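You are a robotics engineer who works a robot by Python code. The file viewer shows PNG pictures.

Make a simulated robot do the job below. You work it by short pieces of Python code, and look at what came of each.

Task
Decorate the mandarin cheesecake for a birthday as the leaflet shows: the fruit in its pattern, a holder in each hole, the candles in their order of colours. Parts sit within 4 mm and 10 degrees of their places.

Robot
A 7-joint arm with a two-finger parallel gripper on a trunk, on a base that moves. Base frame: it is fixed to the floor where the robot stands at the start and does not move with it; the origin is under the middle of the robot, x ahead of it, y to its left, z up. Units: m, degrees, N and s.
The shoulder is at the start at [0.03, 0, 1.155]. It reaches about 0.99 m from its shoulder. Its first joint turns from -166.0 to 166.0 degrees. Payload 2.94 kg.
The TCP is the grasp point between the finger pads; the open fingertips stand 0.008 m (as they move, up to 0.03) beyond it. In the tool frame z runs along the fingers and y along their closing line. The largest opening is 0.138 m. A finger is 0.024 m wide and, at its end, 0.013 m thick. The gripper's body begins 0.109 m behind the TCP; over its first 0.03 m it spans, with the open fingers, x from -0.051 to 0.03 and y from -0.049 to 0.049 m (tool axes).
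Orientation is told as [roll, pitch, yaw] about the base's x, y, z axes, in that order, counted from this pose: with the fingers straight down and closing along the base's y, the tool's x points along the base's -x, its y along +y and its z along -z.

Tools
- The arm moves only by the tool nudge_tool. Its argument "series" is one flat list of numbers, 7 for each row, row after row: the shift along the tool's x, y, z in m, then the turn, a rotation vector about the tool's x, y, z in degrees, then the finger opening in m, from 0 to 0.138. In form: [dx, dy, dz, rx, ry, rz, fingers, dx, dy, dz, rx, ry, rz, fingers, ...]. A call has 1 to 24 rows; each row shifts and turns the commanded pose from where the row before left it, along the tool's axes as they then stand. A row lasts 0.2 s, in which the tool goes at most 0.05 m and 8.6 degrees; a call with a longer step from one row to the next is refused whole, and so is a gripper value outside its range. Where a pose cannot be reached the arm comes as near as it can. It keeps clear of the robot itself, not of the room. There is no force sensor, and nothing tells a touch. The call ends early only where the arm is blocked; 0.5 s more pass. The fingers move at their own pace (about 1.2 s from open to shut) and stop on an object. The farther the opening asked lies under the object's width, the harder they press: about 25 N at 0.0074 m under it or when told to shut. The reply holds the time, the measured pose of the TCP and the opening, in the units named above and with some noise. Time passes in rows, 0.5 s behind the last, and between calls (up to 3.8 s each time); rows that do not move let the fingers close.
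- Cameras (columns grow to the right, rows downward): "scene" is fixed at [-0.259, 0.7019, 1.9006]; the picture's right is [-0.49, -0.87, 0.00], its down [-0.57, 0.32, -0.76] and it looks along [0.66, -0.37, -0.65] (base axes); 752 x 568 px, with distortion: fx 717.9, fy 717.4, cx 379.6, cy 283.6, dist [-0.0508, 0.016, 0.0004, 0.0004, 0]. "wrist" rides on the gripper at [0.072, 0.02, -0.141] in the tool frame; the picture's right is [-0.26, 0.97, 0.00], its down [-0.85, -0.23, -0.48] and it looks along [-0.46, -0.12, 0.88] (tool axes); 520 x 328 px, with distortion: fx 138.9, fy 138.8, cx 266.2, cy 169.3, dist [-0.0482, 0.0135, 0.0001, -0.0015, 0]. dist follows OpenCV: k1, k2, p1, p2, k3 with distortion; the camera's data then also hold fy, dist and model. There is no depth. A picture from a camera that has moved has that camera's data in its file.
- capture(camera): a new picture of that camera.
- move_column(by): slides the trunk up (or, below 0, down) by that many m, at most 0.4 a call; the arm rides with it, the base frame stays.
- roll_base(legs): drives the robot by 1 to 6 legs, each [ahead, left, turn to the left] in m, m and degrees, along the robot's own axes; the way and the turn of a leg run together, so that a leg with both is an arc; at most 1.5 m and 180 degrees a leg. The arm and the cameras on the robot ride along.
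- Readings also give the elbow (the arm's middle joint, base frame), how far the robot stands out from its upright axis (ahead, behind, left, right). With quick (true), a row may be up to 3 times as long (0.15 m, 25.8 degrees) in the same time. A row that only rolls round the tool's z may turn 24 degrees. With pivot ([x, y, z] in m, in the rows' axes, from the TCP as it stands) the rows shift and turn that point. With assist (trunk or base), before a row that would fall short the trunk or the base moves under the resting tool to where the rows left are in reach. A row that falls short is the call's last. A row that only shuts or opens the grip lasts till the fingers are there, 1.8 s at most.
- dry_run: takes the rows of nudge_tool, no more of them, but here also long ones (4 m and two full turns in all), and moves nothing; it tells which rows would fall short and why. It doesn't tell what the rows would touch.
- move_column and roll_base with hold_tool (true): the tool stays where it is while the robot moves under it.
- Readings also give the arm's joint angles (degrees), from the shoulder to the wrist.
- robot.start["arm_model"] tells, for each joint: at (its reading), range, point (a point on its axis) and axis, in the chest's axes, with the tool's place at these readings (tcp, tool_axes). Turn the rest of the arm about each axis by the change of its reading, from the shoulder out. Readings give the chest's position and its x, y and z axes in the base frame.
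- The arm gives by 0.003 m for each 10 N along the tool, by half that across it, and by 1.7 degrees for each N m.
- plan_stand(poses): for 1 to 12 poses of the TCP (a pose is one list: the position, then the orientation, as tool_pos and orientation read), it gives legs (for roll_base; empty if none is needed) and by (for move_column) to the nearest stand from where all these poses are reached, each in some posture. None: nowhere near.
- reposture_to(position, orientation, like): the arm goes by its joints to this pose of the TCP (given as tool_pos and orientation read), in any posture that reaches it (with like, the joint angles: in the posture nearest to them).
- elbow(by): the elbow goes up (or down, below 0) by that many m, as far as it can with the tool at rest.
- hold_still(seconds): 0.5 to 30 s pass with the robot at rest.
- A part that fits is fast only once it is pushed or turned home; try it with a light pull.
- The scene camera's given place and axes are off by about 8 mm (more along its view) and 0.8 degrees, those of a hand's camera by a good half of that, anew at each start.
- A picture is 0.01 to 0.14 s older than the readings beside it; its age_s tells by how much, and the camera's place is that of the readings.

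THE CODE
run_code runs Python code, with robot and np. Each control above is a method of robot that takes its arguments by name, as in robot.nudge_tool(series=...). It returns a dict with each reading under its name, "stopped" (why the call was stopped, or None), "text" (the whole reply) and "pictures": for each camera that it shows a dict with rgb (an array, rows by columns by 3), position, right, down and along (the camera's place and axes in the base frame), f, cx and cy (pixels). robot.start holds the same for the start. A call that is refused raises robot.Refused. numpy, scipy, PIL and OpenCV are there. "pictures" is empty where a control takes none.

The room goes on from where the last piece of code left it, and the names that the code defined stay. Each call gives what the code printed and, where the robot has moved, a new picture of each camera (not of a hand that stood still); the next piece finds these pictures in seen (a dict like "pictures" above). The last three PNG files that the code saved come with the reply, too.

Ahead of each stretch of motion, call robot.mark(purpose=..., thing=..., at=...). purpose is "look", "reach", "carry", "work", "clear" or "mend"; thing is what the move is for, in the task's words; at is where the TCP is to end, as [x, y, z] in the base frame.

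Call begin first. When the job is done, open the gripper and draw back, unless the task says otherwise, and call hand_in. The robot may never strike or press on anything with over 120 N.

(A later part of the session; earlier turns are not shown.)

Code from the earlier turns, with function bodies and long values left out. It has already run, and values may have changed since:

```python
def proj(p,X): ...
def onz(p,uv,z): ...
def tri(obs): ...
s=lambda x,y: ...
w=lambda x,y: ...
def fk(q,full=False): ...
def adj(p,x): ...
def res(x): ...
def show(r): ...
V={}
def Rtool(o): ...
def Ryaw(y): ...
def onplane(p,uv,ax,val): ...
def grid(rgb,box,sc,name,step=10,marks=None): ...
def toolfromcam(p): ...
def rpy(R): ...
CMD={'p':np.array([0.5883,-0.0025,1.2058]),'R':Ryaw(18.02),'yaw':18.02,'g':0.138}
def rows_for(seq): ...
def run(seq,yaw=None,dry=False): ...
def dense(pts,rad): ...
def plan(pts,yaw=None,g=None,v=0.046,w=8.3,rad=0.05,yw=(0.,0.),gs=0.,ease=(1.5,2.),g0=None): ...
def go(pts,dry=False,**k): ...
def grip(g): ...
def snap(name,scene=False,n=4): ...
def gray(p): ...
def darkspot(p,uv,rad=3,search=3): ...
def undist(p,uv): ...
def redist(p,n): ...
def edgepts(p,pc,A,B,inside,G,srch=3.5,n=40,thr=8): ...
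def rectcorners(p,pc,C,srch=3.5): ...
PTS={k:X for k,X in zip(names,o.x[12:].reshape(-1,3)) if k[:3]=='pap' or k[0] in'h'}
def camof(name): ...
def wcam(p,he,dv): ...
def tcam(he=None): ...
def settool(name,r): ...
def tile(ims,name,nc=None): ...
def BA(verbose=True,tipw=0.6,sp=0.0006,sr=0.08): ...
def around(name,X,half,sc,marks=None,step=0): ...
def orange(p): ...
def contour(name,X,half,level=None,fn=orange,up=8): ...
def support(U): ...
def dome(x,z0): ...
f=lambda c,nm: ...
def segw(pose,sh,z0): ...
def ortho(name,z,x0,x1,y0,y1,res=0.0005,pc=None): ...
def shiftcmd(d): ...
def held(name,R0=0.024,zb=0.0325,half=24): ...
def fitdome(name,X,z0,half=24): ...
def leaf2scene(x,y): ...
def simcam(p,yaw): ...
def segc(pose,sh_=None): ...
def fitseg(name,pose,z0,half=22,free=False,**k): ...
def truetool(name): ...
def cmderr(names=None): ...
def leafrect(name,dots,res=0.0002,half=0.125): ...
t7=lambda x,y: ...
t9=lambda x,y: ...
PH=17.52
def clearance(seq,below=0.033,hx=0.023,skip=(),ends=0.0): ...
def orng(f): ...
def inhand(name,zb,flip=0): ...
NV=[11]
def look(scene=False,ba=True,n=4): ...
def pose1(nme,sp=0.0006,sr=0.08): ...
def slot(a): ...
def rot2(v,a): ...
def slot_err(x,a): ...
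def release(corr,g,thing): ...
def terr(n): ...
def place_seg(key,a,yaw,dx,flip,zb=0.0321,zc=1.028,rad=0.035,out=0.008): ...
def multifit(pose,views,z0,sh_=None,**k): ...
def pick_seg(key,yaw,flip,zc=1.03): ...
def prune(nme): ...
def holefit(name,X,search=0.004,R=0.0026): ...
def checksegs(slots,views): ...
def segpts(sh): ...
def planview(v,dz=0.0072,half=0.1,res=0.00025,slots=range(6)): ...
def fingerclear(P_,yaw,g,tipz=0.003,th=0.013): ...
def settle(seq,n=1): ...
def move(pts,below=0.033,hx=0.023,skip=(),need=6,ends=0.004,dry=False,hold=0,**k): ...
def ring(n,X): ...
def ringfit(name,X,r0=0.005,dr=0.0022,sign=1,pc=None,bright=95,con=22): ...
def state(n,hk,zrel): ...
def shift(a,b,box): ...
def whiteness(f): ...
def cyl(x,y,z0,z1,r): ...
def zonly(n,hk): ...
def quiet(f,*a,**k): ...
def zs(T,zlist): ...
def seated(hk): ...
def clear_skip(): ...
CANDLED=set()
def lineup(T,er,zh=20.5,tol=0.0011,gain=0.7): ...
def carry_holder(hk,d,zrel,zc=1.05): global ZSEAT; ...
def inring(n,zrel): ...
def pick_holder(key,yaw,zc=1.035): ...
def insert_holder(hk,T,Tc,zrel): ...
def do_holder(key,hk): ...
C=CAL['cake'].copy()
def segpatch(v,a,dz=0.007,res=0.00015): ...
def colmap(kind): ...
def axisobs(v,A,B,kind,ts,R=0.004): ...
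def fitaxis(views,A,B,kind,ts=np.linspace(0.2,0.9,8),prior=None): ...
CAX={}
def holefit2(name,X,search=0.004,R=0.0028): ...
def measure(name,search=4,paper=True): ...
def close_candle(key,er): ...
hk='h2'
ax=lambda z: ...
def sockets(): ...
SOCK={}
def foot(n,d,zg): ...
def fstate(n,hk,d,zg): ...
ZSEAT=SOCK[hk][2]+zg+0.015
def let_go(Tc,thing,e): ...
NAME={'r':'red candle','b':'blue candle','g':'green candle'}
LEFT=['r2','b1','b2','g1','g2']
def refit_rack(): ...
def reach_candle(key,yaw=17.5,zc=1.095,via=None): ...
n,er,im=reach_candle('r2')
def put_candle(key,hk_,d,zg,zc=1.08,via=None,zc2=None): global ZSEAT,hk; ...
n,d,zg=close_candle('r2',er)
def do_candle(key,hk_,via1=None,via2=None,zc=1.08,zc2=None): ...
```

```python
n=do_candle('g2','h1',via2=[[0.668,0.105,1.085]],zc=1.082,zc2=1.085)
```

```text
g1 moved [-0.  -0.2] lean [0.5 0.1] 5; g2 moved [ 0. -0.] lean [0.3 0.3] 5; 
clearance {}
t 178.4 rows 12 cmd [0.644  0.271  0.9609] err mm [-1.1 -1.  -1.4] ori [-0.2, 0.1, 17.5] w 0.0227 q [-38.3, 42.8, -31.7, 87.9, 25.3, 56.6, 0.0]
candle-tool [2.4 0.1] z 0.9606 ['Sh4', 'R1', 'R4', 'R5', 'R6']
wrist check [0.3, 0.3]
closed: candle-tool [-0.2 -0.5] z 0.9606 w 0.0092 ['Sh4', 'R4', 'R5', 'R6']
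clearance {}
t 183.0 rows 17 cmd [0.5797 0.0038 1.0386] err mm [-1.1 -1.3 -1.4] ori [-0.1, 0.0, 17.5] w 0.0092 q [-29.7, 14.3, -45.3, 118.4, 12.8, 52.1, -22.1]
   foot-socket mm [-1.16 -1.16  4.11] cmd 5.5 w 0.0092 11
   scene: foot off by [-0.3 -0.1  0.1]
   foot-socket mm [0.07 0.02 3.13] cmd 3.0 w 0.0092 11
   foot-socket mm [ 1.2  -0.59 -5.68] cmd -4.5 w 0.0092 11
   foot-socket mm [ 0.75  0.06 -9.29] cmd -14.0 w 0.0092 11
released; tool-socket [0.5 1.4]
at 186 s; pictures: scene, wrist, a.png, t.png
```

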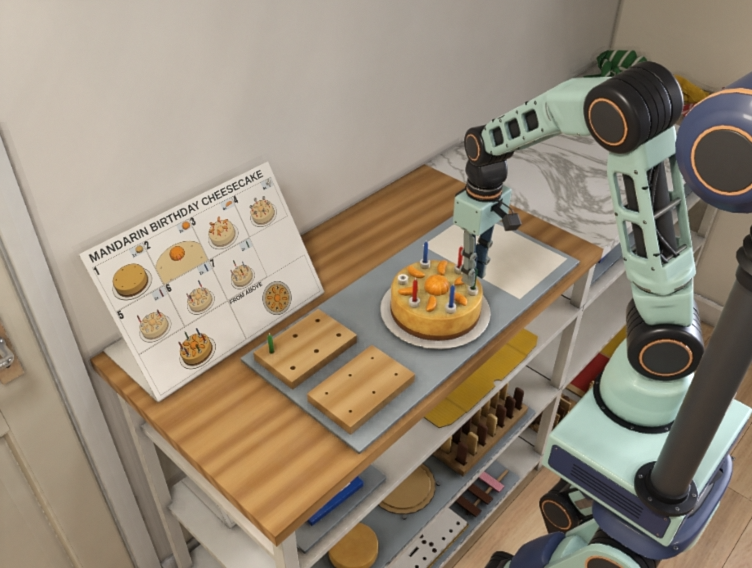

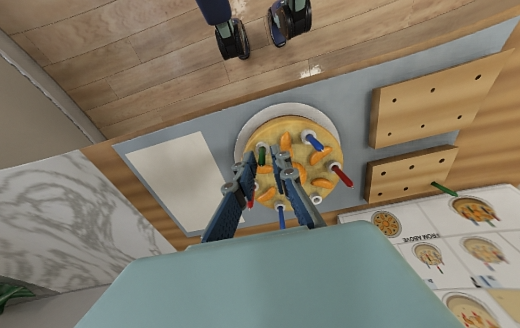

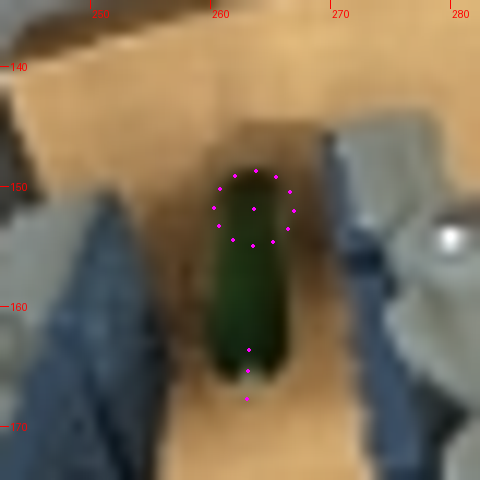

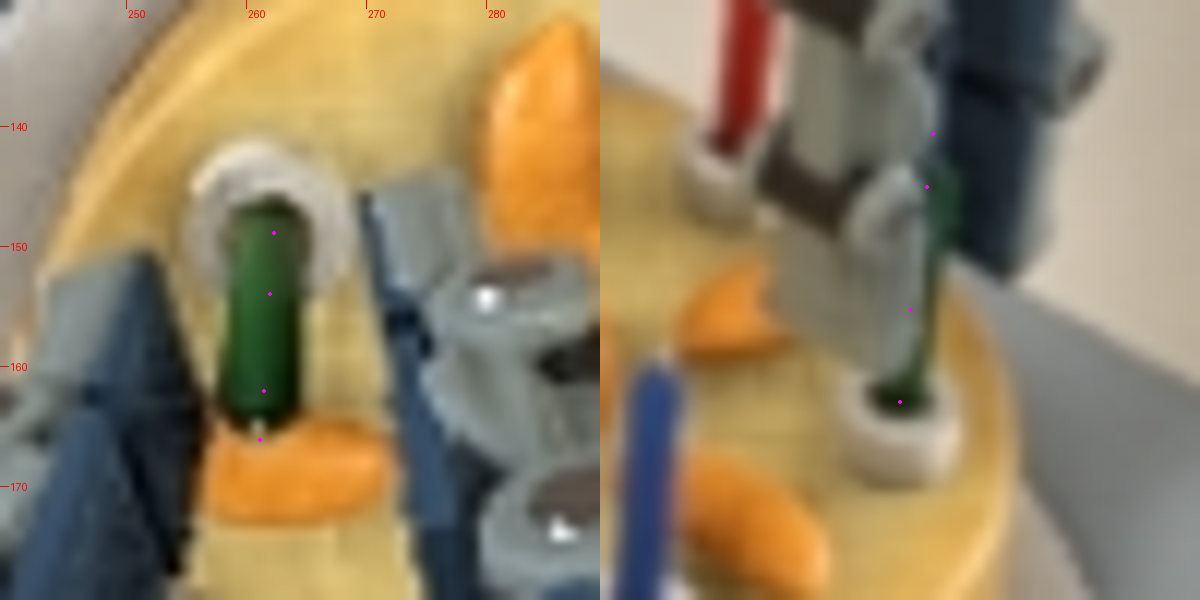

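```python
n=do_candle('g1','h4',zc=1.072,zc2=1.08)
```

```text
g1 moved [-0.  -0.1] lean [0.2 0.1] 5; 
clearance {}
t 189.5 rows 16 cmd [0.6647 0.4034 0.9609] err mm [-0.7 -1.2 -2.2] ori [-0.2, -0.1, 17.4] w 0.0229 q [-39.0, 58.7, -30.1, 56.2, 26.7, 71.0, 13.6]
candle-tool [1.9 1.4] z 0.9608 ['R4', 'R5', 'R6']
wrist check [-0.0, -0.2]
closed: candle-tool [0.6 0.6] z 0.9595 w 0.009 []
clearance {}
t 194.0 rows 16 cmd [0.6755 0.1081 1.0375] err mm [-0.3  0.5 -1.4] ori [-0.2, -0.2, 17.4] w 0.009 q [-26.9, 31.4, -37.0, 94.3, 20.8, 61.2, -15.6]
   foot-socket mm [-0.2  -0.04  4.45] cmd 5.5 w 0.009 8
   scene: foot off by [0.2 0.1 0.1]
   foot-socket mm [-1.49 -0.24 -5.77] cmd -4.5 w 0.009 8
   foot-socket mm [ 0.1   0.05 -9.17] cmd -14.0 w 0.009 8
released; tool-socket [-2.1 -0.1]
at 197 s; pictures: scene, wrist, a.png, t.png
```

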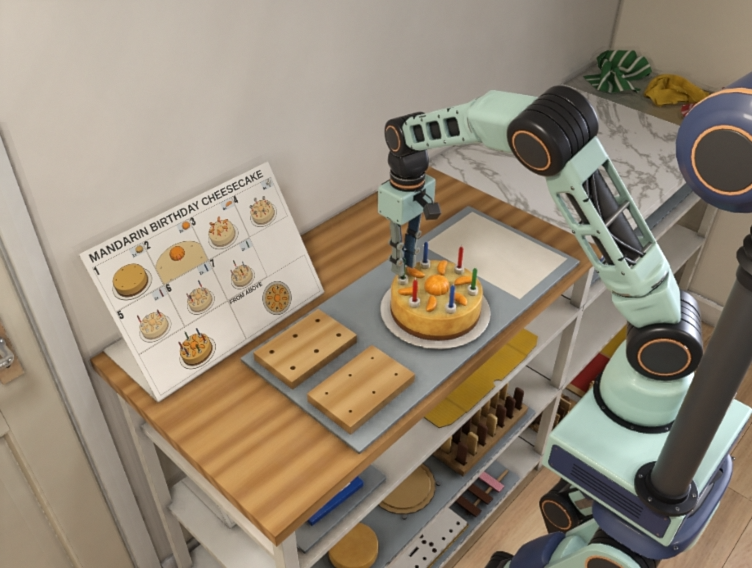

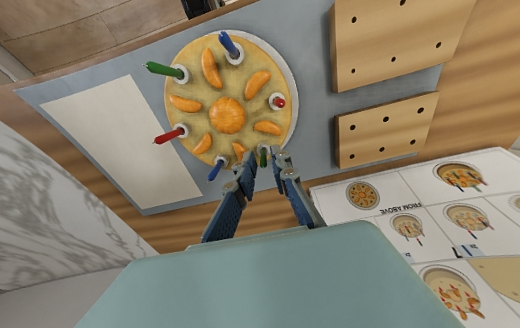

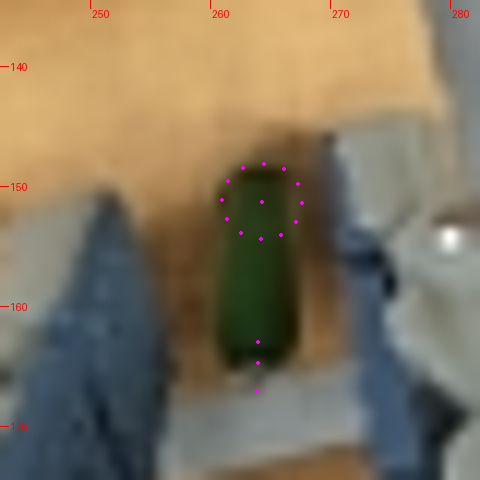

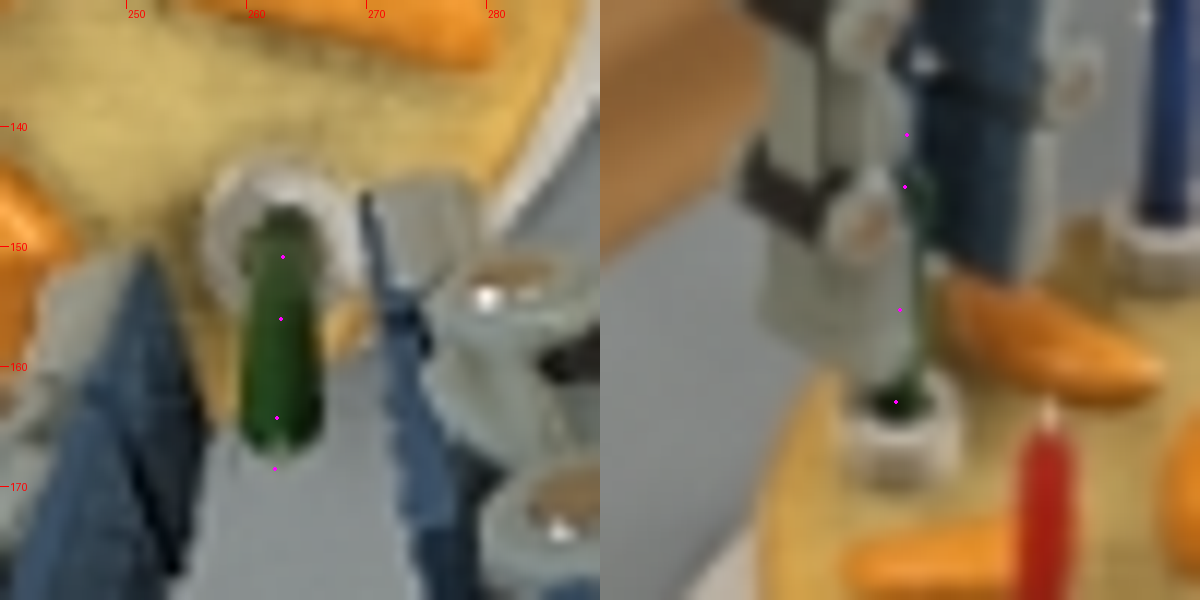

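```python
tgt=[0.655,0.075,1.17]
robot.mark(purpose='clear',thing='cheesecake',at=tgt)
move([[*CMD['p'][:2],1.11],tgt],g=0.138,gs=0.06,rad=0.04,hx=0.012,below=0.03,ends=0.006,ease=(2.5,3),need=5)
nl=n; n=look(True,n=8)
COL={'h1':'g','h2':'r','h3':'b','h4':'g','h5':'r','h6':'b'}
for hk_,c_ in COL.items():
    A,B,wd,no,vs_,e=fitaxis([n,'s'+n,nl,'s'+nl] if hk_!='h4' else [n,'s'+n,nl],SOCK[hk_]+[0,0,0.002],SOCK[hk_]+[0,0,0.046],c_,ts=np.linspace(0.2,0.9,10))
    print(hk_,c_,'foot off hole mm',((A-PTS[hk_])[:2]*1e3).round(1),'lean deg',np.degrees(np.linalg.norm((B-A)[:2])/0.044).round(1),vs_,no)
print('mandarin',(fitdome(n,C+[0,0,.012],C[2],half=16)[0][:2]-C[:2])*1e3)
m=[SOCK[k]+[0,0,z] for k in SOCK for z in(0,0.057)]
tile([around('s'+n,C+[0,0,0.01],62,7,marks=m),planview(n)],'t.png')
tile([segpatch(v,PH+60*j) for v in [n,nl] for j in range(6)],'a.png',3)
d_=np.abs(V['s'+n]['f32']-V['s0']['f32']).mean(2)
for nm,box in {'plate':(385,325,470,352),'candle block':(255,350,300,390),'holder block':(310,395,400,432),'leaflet':(90,200,260,330),'paper':(505,255,580,302)}.items(): print(nm,shift('s0','s'+n,box))
```

```text
clearance {}
t 198.3 rows 6 cmd [0.655 0.075 1.17 ] err mm [-0.9  2.  -1. ] ori [0.0, 0.1, 17.5] w 0.1379 q [-29.1, 20.1, -42.0, 87.5, 13.5, 77.7, -13.5]
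w129 cam-tool err mm [-1.4  2.1  0.2] rpy [-0.02  0.03 17.5 ]
w129 ['pap1', 'pap2', 'pap3', 'pap4', 'R1', 'R2', 'R3', 'R4', 'R5', 'R6']
true-cmd mm [-0.9  2.5 -0.3] px [0.9 0.2 0.1 0.2 0.  0.  0.  0.  0.1 0. ]
h1 g foot off hole mm [ 0.1 -0.5] lean deg 0.9 ['sw128', 'sw129', 'w128', 'w129'] 32
h2 r foot off hole mm [ 0.5 -0.5] lean deg 0.4 ['sw128', 'sw129', 'w128', 'w129'] 40
h3 b foot off hole mm [0.5 0.6] lean deg 0.9 ['w128', 'w129'] 11
h4 g foot off hole mm [-1.4  0.1] lean deg 4.8 ['sw129', 'w128', 'w129'] 19
h5 r foot off hole mm [-0.2 -0.3] lean deg 0.2 ['sw128', 'sw129', 'w128', 'w129'] 39
h6 b foot off hole mm [-1.5 -0.7] lean deg 1.1 ['sw128', 'sw129', 'w128', 'w129'] 40
mandarin [0.8753 0.3069]
plate [0.   0.01]
candle block [ 0.   -0.02]
holder block [0.01 0.01]
leaflet [0.01 0.01]
paper [0.01 0.01]
at 198 s; pictures: scene, wrist, t.png, a.png
```

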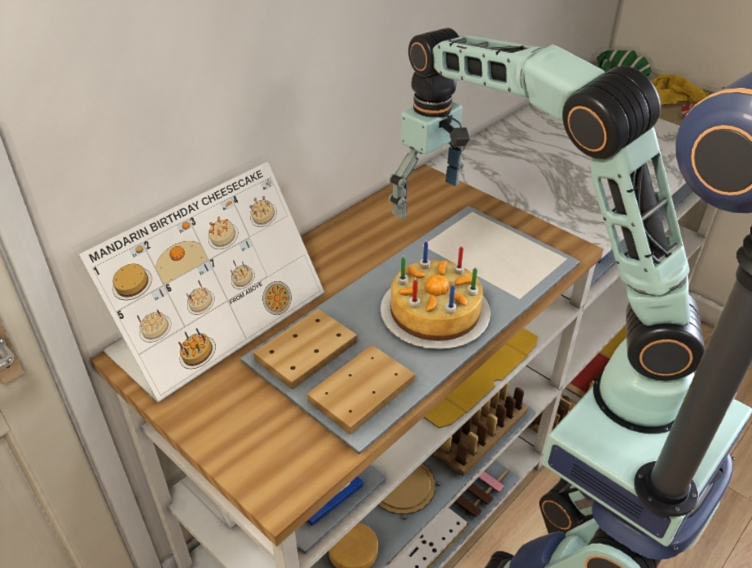

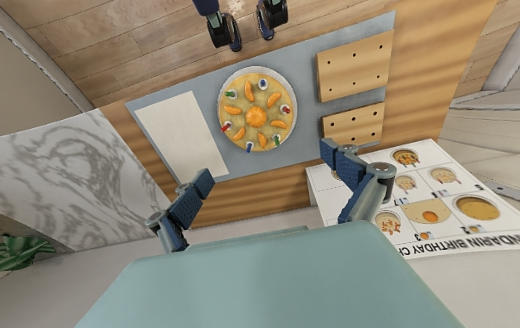

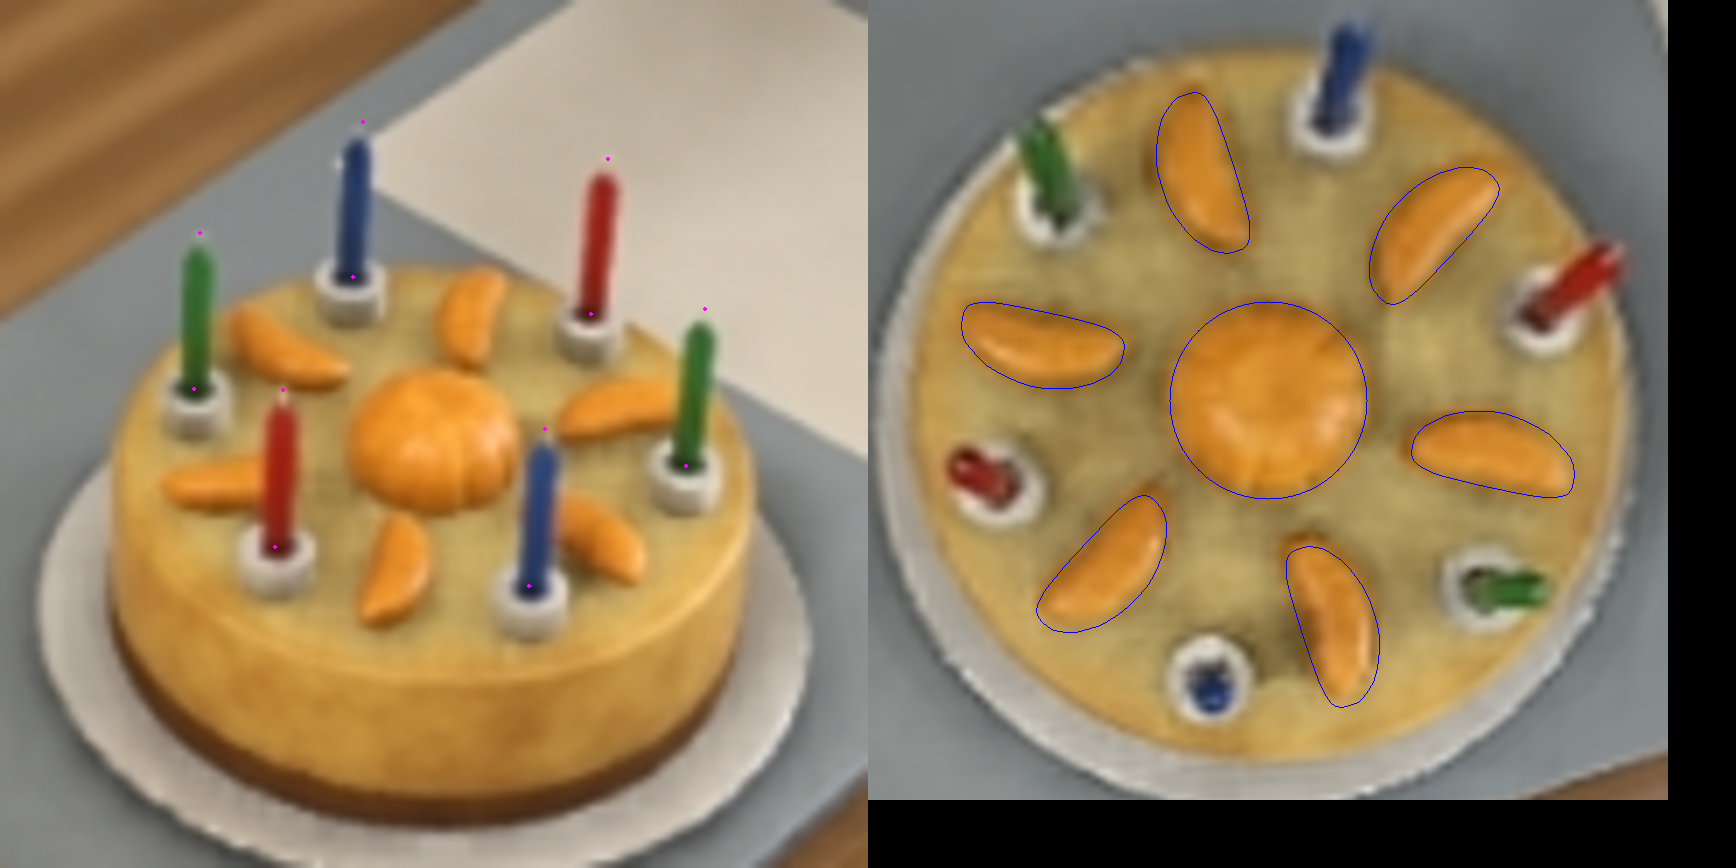

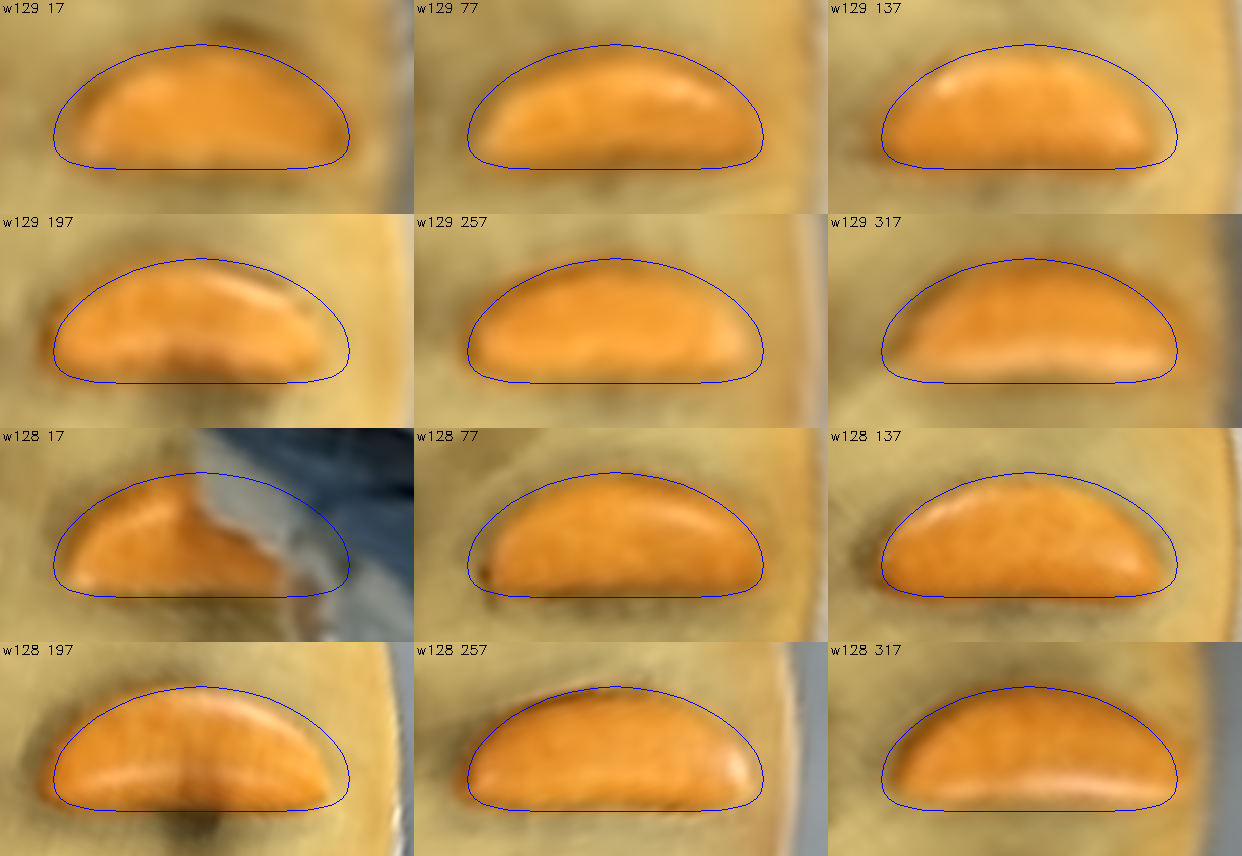

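Request:
hand_in()

```text
Handed in.
```

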